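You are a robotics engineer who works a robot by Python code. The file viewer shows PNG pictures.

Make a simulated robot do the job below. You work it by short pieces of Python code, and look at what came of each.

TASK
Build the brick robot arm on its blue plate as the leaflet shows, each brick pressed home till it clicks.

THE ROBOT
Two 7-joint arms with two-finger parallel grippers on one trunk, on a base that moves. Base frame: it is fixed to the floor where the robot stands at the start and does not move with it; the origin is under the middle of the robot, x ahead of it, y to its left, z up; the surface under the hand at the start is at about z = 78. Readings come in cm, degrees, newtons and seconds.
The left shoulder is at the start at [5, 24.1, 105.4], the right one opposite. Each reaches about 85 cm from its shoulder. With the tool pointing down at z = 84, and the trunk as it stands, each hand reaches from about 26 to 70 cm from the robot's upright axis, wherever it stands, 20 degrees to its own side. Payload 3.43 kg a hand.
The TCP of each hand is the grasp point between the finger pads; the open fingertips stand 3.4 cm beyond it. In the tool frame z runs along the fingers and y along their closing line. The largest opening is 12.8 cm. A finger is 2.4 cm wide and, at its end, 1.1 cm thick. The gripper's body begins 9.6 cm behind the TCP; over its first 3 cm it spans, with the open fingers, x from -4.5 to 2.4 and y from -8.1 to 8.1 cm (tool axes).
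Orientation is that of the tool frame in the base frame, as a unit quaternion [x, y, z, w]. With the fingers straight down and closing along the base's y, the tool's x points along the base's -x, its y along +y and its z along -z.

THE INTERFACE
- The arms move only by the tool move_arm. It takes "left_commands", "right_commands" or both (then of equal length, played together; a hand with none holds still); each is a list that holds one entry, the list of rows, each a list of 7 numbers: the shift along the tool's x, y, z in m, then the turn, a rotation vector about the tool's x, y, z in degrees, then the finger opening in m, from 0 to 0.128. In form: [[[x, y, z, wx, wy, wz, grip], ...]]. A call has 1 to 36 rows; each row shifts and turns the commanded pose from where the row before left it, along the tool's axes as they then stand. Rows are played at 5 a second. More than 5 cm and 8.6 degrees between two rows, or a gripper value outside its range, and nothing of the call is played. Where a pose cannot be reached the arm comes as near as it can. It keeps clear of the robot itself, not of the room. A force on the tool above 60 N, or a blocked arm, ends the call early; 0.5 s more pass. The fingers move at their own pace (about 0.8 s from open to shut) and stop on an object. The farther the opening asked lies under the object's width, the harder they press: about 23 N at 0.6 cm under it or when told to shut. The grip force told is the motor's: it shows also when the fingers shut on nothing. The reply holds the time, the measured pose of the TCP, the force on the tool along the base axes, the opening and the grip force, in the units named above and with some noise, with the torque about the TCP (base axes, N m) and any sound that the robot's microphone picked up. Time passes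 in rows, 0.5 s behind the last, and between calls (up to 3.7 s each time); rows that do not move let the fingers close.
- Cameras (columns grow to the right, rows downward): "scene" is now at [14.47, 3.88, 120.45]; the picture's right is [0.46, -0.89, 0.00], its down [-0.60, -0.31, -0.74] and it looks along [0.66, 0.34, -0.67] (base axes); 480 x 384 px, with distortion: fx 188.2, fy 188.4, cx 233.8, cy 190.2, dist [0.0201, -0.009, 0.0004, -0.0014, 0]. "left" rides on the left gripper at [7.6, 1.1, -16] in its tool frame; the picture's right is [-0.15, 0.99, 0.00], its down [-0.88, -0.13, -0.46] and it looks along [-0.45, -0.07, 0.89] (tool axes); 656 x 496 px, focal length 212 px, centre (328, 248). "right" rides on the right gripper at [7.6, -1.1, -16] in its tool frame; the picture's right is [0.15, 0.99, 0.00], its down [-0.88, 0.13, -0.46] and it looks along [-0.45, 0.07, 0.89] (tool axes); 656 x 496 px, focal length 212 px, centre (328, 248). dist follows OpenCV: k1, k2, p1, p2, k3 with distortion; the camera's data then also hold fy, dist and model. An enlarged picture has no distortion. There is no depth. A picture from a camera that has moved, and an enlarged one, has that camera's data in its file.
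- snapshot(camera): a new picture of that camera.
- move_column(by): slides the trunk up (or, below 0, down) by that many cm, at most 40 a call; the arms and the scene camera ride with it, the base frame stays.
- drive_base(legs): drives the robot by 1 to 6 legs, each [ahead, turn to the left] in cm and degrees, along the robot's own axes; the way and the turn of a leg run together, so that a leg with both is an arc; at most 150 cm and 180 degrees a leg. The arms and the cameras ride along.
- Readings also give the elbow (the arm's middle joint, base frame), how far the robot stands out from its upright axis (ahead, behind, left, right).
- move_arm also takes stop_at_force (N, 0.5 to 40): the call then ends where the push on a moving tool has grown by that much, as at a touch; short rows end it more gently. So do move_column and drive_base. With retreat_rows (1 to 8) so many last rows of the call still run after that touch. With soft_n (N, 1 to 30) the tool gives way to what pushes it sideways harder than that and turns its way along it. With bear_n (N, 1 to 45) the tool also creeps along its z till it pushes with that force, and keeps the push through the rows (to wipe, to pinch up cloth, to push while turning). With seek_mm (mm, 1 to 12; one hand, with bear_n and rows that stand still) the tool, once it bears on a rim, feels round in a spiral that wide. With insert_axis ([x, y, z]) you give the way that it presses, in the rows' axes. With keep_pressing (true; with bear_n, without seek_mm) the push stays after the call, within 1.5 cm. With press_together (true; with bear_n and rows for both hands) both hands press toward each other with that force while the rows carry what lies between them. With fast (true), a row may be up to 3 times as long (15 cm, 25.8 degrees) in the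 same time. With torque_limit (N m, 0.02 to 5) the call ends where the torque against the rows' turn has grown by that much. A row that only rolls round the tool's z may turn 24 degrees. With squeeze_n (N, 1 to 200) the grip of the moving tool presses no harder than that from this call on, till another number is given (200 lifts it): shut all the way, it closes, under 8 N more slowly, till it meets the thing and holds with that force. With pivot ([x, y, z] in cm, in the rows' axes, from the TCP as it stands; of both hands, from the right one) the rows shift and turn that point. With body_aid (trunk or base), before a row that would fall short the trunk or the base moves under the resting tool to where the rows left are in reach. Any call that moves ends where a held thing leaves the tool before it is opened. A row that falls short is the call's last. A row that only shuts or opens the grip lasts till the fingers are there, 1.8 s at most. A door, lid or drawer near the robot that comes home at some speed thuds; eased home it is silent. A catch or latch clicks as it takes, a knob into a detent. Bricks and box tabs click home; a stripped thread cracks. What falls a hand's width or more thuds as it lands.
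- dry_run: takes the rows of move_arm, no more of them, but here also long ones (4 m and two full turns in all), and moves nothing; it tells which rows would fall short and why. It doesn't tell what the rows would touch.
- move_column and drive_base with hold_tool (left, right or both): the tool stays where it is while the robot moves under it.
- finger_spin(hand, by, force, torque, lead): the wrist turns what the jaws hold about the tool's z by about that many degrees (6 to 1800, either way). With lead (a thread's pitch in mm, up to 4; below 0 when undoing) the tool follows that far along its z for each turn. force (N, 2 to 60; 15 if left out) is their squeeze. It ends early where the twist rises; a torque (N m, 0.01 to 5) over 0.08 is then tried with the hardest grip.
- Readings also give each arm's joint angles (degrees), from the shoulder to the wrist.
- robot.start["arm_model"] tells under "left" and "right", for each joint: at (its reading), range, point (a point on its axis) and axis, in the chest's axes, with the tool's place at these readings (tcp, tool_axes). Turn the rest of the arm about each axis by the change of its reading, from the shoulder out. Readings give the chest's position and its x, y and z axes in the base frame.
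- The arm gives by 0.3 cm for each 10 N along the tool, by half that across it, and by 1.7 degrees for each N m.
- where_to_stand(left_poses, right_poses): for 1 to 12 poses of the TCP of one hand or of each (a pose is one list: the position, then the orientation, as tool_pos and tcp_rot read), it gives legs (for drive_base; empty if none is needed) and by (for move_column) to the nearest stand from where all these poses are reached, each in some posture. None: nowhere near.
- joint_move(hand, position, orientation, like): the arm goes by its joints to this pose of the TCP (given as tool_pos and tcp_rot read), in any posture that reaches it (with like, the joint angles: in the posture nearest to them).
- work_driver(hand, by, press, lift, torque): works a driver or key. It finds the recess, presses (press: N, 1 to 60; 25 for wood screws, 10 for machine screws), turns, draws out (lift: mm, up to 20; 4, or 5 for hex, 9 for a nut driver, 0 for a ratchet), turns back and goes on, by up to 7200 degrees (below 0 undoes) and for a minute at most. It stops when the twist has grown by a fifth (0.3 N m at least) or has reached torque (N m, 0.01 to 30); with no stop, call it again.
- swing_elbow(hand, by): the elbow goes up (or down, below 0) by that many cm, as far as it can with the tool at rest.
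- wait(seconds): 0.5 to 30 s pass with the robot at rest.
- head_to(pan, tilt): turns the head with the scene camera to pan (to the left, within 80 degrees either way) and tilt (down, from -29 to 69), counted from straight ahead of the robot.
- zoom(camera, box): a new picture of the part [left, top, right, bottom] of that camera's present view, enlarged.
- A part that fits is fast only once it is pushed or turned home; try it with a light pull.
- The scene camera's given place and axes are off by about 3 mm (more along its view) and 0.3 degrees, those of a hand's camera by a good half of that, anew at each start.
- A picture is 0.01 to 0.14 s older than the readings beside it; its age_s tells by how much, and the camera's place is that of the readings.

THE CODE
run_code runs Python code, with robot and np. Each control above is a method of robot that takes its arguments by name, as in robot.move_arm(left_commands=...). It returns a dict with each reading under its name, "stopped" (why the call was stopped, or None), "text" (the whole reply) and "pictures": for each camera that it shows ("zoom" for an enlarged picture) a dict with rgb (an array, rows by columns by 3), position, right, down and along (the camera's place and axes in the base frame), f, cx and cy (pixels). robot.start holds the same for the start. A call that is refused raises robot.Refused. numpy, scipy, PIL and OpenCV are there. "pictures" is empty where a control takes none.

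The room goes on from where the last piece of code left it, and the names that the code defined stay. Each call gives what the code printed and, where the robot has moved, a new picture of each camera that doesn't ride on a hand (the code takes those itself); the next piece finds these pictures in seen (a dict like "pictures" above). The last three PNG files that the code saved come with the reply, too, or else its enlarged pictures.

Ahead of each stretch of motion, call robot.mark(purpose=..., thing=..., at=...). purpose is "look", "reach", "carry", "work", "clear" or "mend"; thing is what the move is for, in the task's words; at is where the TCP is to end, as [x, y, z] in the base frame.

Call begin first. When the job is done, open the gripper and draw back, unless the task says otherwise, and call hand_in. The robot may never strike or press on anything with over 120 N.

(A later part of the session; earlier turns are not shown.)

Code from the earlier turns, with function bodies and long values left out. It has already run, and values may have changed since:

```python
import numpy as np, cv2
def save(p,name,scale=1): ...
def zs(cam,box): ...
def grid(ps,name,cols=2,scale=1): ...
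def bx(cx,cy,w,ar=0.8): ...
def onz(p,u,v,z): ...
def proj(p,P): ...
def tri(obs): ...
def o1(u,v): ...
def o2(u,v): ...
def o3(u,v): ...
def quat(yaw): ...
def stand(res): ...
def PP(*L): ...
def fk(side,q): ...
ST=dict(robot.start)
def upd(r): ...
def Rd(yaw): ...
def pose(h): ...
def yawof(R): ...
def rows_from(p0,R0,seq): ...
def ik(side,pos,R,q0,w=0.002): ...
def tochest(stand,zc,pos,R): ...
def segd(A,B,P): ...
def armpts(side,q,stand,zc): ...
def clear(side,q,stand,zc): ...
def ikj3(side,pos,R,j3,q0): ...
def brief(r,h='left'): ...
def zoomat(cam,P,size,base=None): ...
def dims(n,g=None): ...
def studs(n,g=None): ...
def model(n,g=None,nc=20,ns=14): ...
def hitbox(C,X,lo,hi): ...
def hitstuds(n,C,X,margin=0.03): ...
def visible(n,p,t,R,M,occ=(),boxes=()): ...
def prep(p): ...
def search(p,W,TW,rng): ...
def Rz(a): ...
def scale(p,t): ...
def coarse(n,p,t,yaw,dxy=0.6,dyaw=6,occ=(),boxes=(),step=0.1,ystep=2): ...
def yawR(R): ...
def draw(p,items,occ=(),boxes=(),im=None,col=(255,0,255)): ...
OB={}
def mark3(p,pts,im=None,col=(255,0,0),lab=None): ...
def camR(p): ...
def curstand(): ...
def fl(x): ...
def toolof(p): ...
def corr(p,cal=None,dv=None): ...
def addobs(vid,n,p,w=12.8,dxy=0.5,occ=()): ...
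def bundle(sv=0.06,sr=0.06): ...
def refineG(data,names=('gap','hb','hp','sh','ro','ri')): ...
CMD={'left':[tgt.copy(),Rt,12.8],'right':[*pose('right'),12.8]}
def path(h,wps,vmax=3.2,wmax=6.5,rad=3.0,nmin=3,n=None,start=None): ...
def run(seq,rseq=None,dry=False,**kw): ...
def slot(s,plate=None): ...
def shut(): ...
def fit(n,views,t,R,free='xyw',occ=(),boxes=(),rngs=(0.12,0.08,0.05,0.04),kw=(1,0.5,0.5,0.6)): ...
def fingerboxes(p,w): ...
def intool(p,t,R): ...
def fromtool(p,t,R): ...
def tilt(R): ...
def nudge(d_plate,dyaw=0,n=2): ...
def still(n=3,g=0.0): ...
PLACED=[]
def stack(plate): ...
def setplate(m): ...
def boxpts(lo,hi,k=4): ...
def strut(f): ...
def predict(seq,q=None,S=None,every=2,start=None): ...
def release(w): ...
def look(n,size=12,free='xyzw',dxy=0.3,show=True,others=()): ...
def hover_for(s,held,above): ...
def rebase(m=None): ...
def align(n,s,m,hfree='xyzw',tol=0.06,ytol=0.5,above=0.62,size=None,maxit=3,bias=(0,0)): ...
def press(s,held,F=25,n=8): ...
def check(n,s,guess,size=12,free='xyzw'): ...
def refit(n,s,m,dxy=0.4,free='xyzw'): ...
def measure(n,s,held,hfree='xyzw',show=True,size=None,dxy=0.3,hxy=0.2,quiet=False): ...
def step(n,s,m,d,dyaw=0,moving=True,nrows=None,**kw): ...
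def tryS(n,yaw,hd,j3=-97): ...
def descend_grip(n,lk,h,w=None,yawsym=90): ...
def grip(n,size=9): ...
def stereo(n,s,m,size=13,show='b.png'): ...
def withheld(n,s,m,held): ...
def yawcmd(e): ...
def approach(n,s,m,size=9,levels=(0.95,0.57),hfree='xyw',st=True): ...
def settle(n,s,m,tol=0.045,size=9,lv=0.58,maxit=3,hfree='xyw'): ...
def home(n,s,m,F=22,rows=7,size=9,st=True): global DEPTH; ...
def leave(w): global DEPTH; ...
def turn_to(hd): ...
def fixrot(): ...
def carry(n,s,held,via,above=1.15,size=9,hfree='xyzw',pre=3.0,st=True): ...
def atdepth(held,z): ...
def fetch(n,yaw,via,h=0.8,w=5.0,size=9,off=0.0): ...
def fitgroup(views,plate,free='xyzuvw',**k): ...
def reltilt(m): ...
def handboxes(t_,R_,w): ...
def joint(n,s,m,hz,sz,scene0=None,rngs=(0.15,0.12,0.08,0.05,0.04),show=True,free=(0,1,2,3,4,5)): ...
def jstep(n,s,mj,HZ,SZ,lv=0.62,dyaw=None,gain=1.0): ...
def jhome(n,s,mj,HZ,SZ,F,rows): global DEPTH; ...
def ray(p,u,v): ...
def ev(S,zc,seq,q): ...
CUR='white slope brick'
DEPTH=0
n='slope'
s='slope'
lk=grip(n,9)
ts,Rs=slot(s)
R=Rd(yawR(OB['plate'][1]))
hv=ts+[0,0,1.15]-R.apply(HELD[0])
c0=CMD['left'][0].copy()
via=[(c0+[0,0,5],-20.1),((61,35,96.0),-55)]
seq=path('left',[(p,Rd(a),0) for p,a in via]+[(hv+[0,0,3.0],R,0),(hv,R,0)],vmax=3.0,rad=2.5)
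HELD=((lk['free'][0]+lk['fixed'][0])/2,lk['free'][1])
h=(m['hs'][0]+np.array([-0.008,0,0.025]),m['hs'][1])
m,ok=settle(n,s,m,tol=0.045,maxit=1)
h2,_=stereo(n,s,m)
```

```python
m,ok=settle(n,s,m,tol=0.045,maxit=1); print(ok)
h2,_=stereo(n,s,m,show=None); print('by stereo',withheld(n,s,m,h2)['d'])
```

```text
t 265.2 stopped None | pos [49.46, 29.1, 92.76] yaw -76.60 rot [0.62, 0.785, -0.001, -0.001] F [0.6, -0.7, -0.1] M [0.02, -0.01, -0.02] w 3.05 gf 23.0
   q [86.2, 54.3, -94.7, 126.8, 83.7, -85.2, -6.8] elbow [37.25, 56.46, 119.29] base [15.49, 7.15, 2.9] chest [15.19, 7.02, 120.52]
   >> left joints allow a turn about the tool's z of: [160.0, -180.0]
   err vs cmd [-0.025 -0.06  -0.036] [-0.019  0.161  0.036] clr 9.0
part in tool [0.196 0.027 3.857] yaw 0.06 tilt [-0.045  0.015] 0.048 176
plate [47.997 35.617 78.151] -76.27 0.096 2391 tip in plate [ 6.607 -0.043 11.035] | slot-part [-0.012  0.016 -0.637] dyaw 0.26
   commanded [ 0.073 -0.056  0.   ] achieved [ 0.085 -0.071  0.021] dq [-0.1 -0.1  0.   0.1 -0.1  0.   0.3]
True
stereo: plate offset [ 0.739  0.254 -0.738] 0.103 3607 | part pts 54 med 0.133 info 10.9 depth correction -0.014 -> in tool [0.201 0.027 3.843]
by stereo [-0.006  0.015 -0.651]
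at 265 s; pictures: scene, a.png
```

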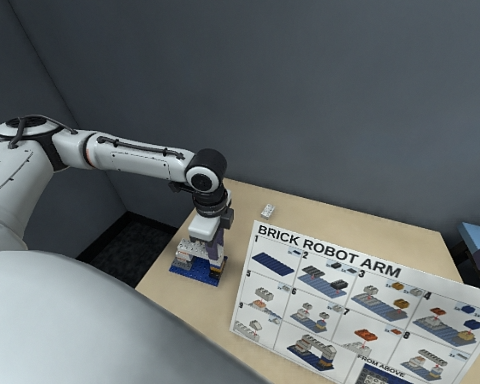

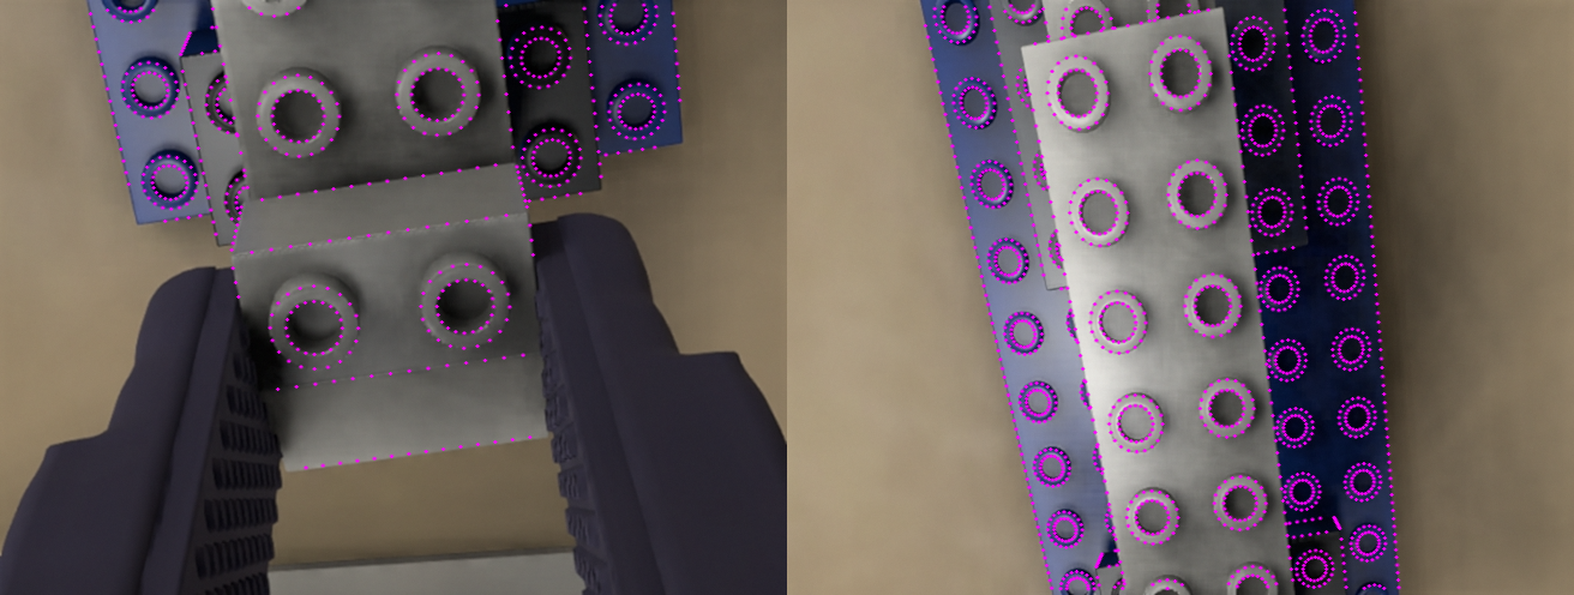

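```python
m,click=home(n,s,m,F=22,rows=7); print(click)
```

```text
t 266.8 stopped None | pos [49.53, 29.07, 92.21] yaw -76.51 rot [0.619, 0.785, 0.001, -0.001] F [-2.7, 2.3, 21.5] M [0.06, 0.22, 0.02] w 3.05 gf 23.0
   q [85.3, 54.0, -95.0, 126.3, 82.7, -84.7, -6.9] elbow [37.57, 56.39, 118.72] base [15.49, 7.16, 2.9] chest [15.2, 7.18, 120.58]
   >> left joints allow a turn about the tool's z of: [160.0, -180.0] | heard: click
   mean force [-2.07, 1.96, 15.37]
part in tool [0.196 0.025 3.857] yaw -0.01 tilt [-0.045  0.015] 0.054 158
plate [48.056 35.649 78.016] -76.36 0.084 2397 tip in plate [ 6.607 -0.018 10.417] | slot-part [-0.012 -0.008 -0.019] dyaw 0.12
stereo: plate offset [ 0.706  0.209 -0.61 ] 0.086 3487 | part pts 54 med 0.074 info 4.4 depth correction -0.042 -> in tool [0.211 0.027 3.815]
by stereo: slot-part [ 0.004 -0.009 -0.061]
True
at 267 s; pictures: scene, a.png, b.png
```

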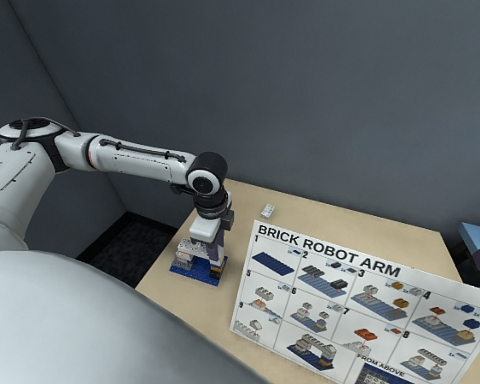

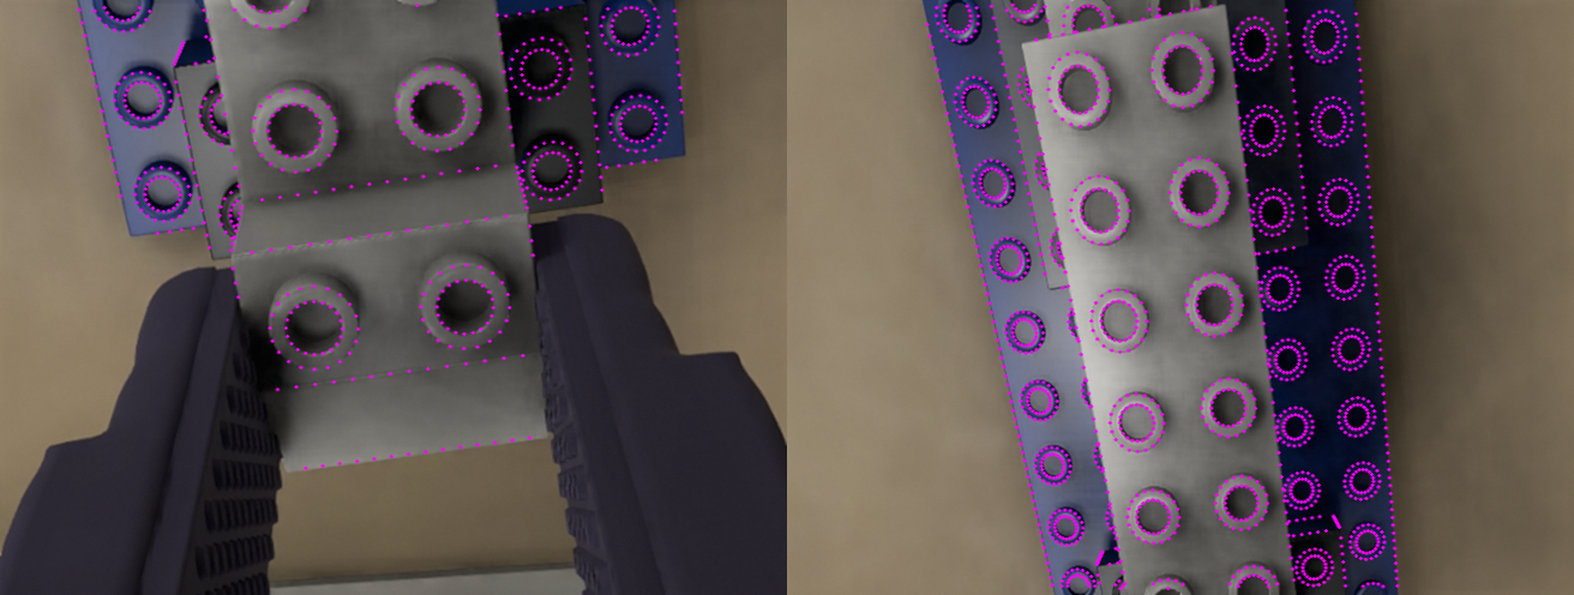

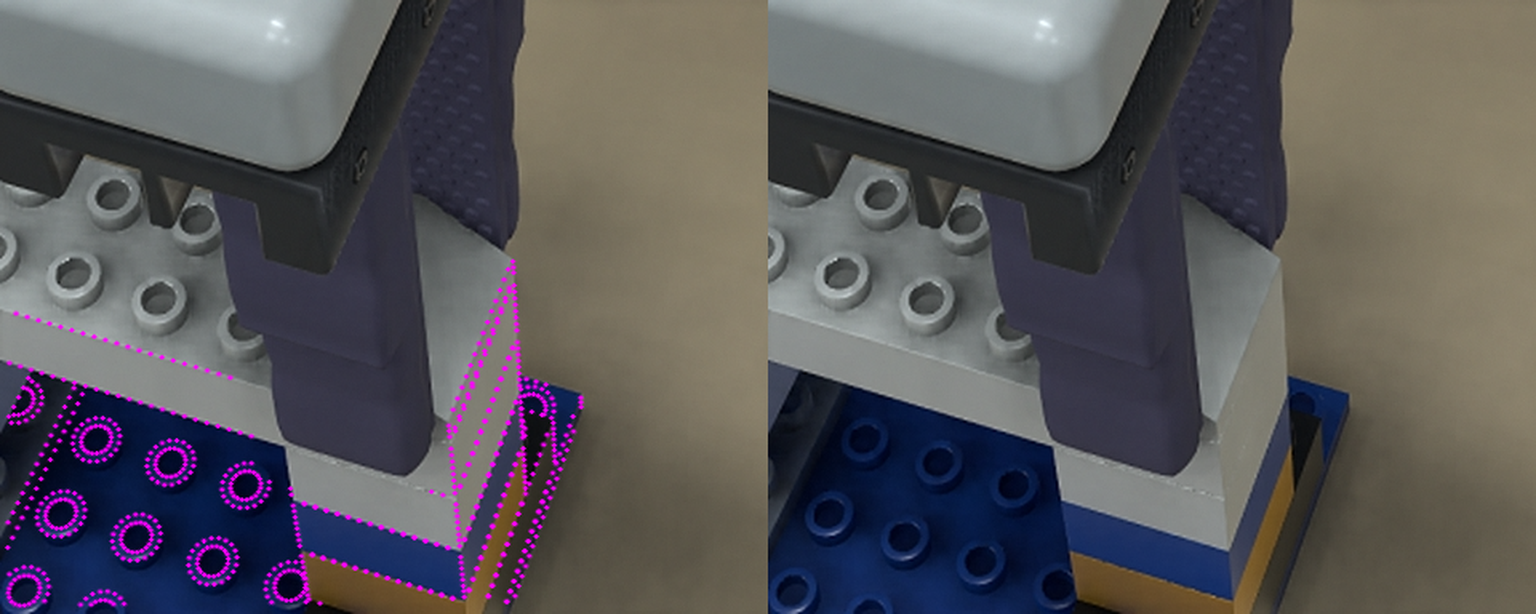

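```python
PLACED.append(('slope','slope'))
R=CMD['left'][1]
c0=CMD['left'][0]+[0,0,DEPTH]; end=np.array([52,39,105.0])
seq=path('left',[(c0+[0,0,6],R,6.0),(end,R,9.0)],rad=2.5,start=(CMD['left'][0],R,5.2)); predict(seq); dr=run(seq,dry=True); print(dr)
if 'every row' in dr:
    c0=leave(5.2)
    robot.mark(purpose='clear',thing=CUR,at=fl(end))
    r=run(seq)
    tp,Rp=OB['plate']
    a=zoomat('scene',tp+[0.7,0.2,5.5],22); save(a,'a.png',2.5)
    b=zoomat('left',tp+[0,0,6],24); save(b,'b.png',1.6)
```

```text
min clearance upper-arm axis 37.1, forearm axis 14.5, hand surface 5.2 end q [  99.   67.  -85.  118.  100. -100.  -28.] elbow [ 31.  60. 123.]
every row is in reach
t 268.5 stopped None | pos [49.51, 29.09, 92.14] yaw -76.60 rot [0.62, 0.785, 0.001, -0.001] F [1.1, -0.7, 0.7] M [0.02, 0.0, 0.0] w 5.15 gf 0.1
   q [85.3, 54.2, -94.9, 126.4, 82.8, -84.7, -7.0] elbow [37.66, 56.11, 118.93] base [15.49, 7.15, 2.9] chest [15.38, 7.04, 120.57]
   >> left joints allow a turn about the tool's z of: [160.0, -180.0]
t 271.2 stopped None | pos [51.81, 39.04, 105.11] yaw -76.77 rot [0.621, 0.784, -0.002, 0.003] F [-0.3, -0.5, 0.3] M [0.01, -0.02, 0.0] w 9.27 gf 0.1
   q [97.3, 67.6, -82.5, 118.5, 99.5, -100.8, -27.8] elbow [31.14, 60.27, 122.25] base [15.49, 7.15, 2.9] chest [15.38, 7.04, 120.57]
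   >> left joints allow a turn about the tool's z of: [140.0, -200.0]
   err vs cmd [-0.19  0.04  0.11] [-0.393 -0.128 -0.125] clr 18.6
at 271 s; pictures: scene, a.png, b.png
```

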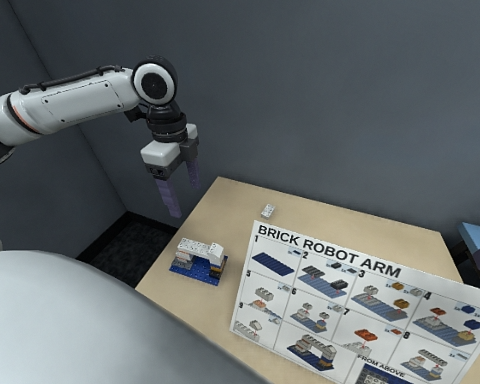

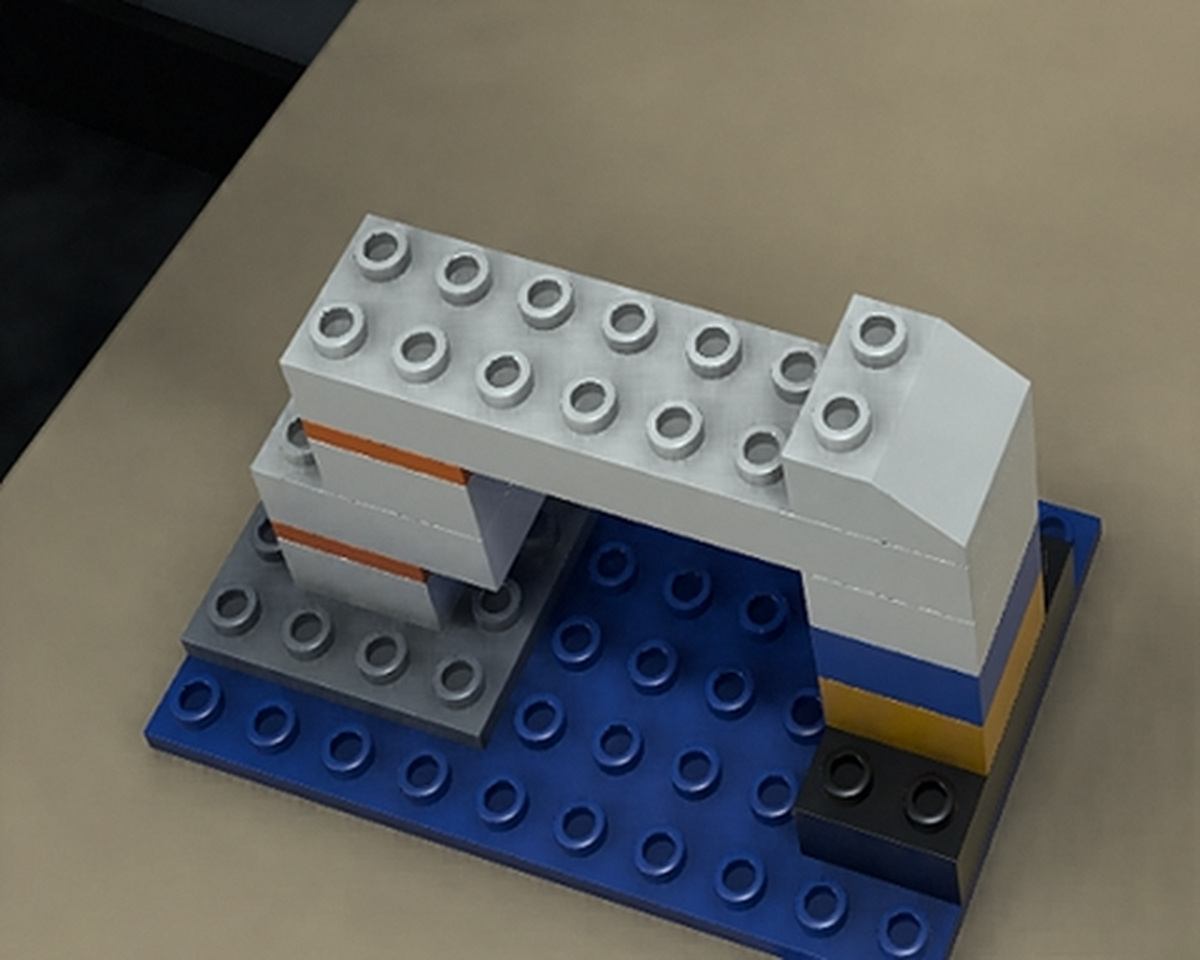

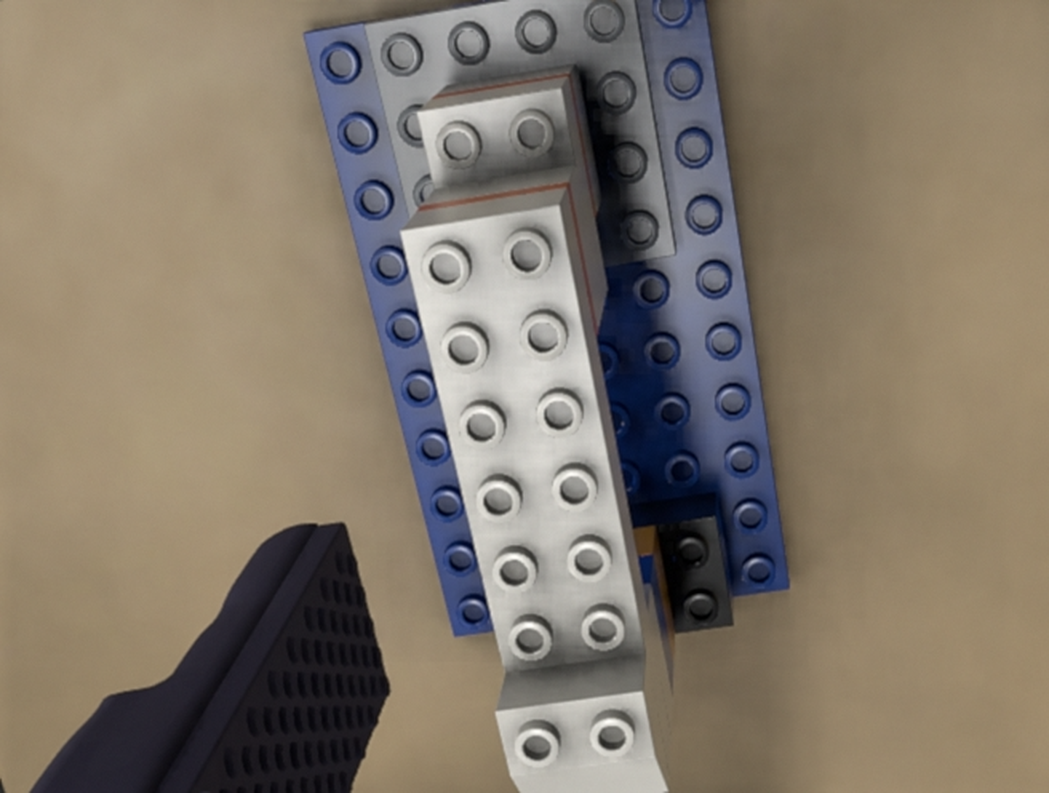

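```python
a=zs('scene',[276,325,346,381]); save(a,'a.png',2.2)
b=zoomat('scene',tp+Rp.apply([-4,-1.6,5.0])+[0.7,0.2,-0.6],10); c=zoomat('scene',tp+Rp.apply([6.6,-1.4,6.2])+[0.7,0.2,-0.6],11)
save(b,'b.png',2); save(c,'c.png',2)
print(ST['left_tool_pos'],ST['left_width'],ST['right_tool_pos'],ST['right_width'],OB['plate'][0],yawR(OB['plate'][1]))
```

```text
[51.81, 39.04, 105.11] 9.27 [53.08, -14.9, 118.42] 12.77 [48.056 35.649 78.015] -76.36190713169208
at 271 s; pictures: a.png, b.png, c.png
```

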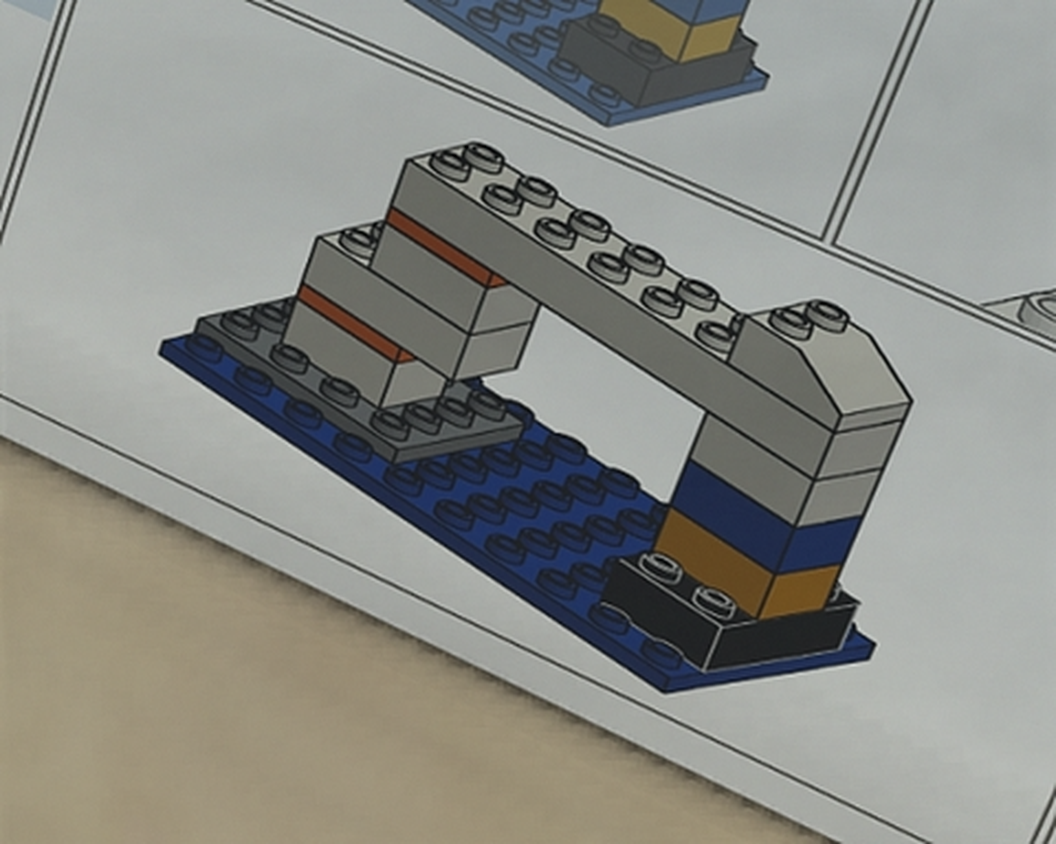

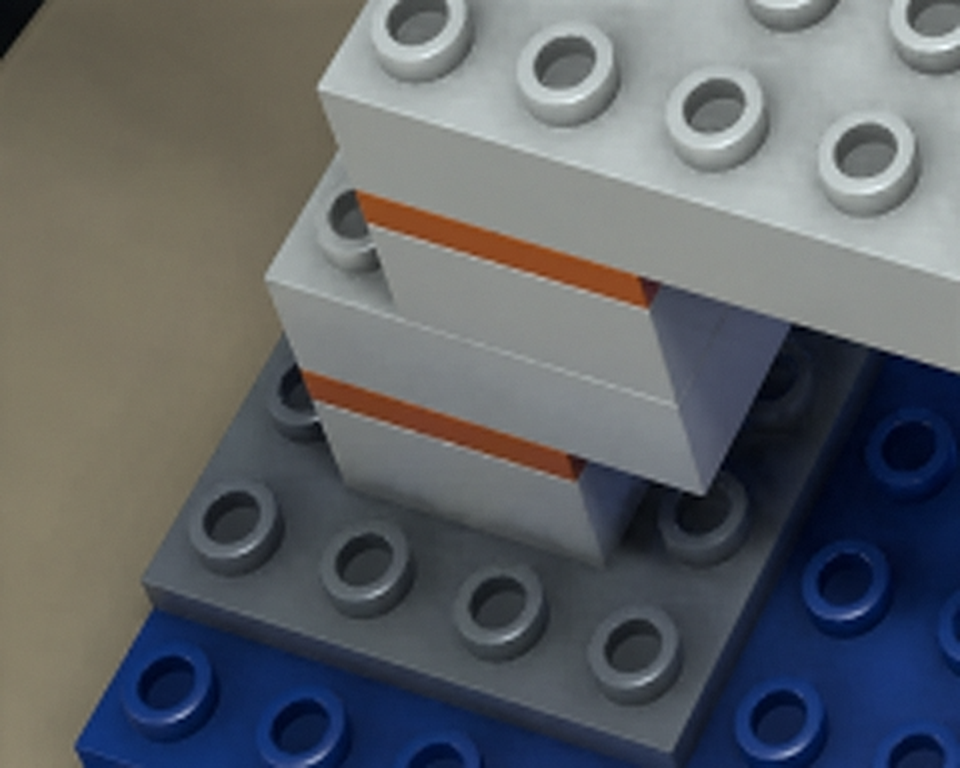

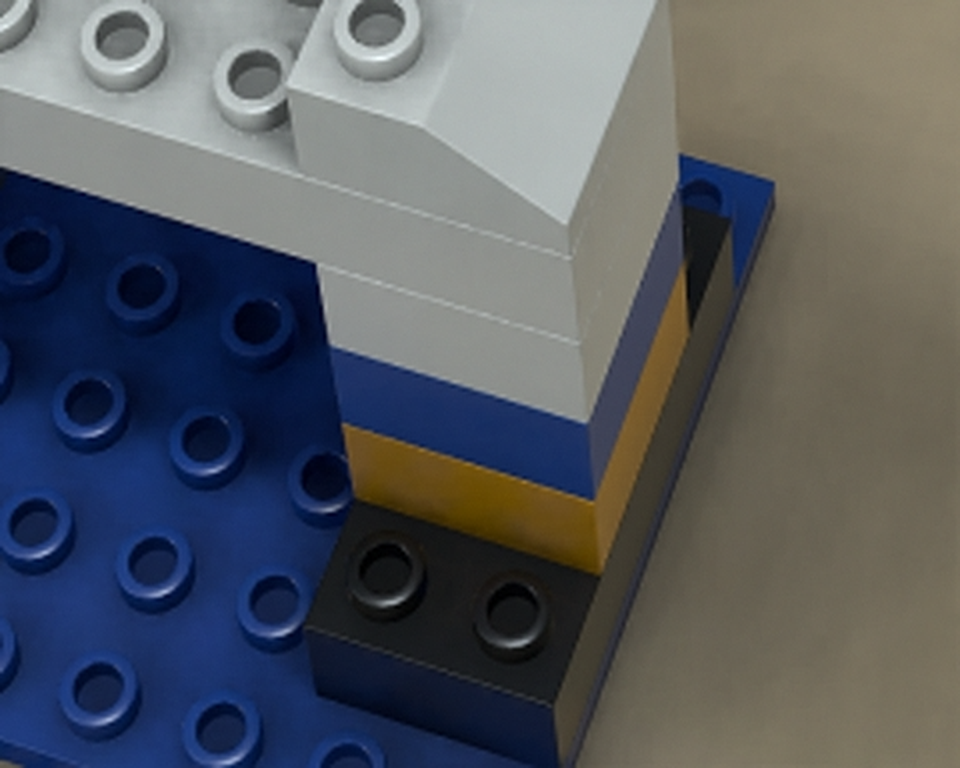

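Request:
hand_in()

```text
Handed in.
```

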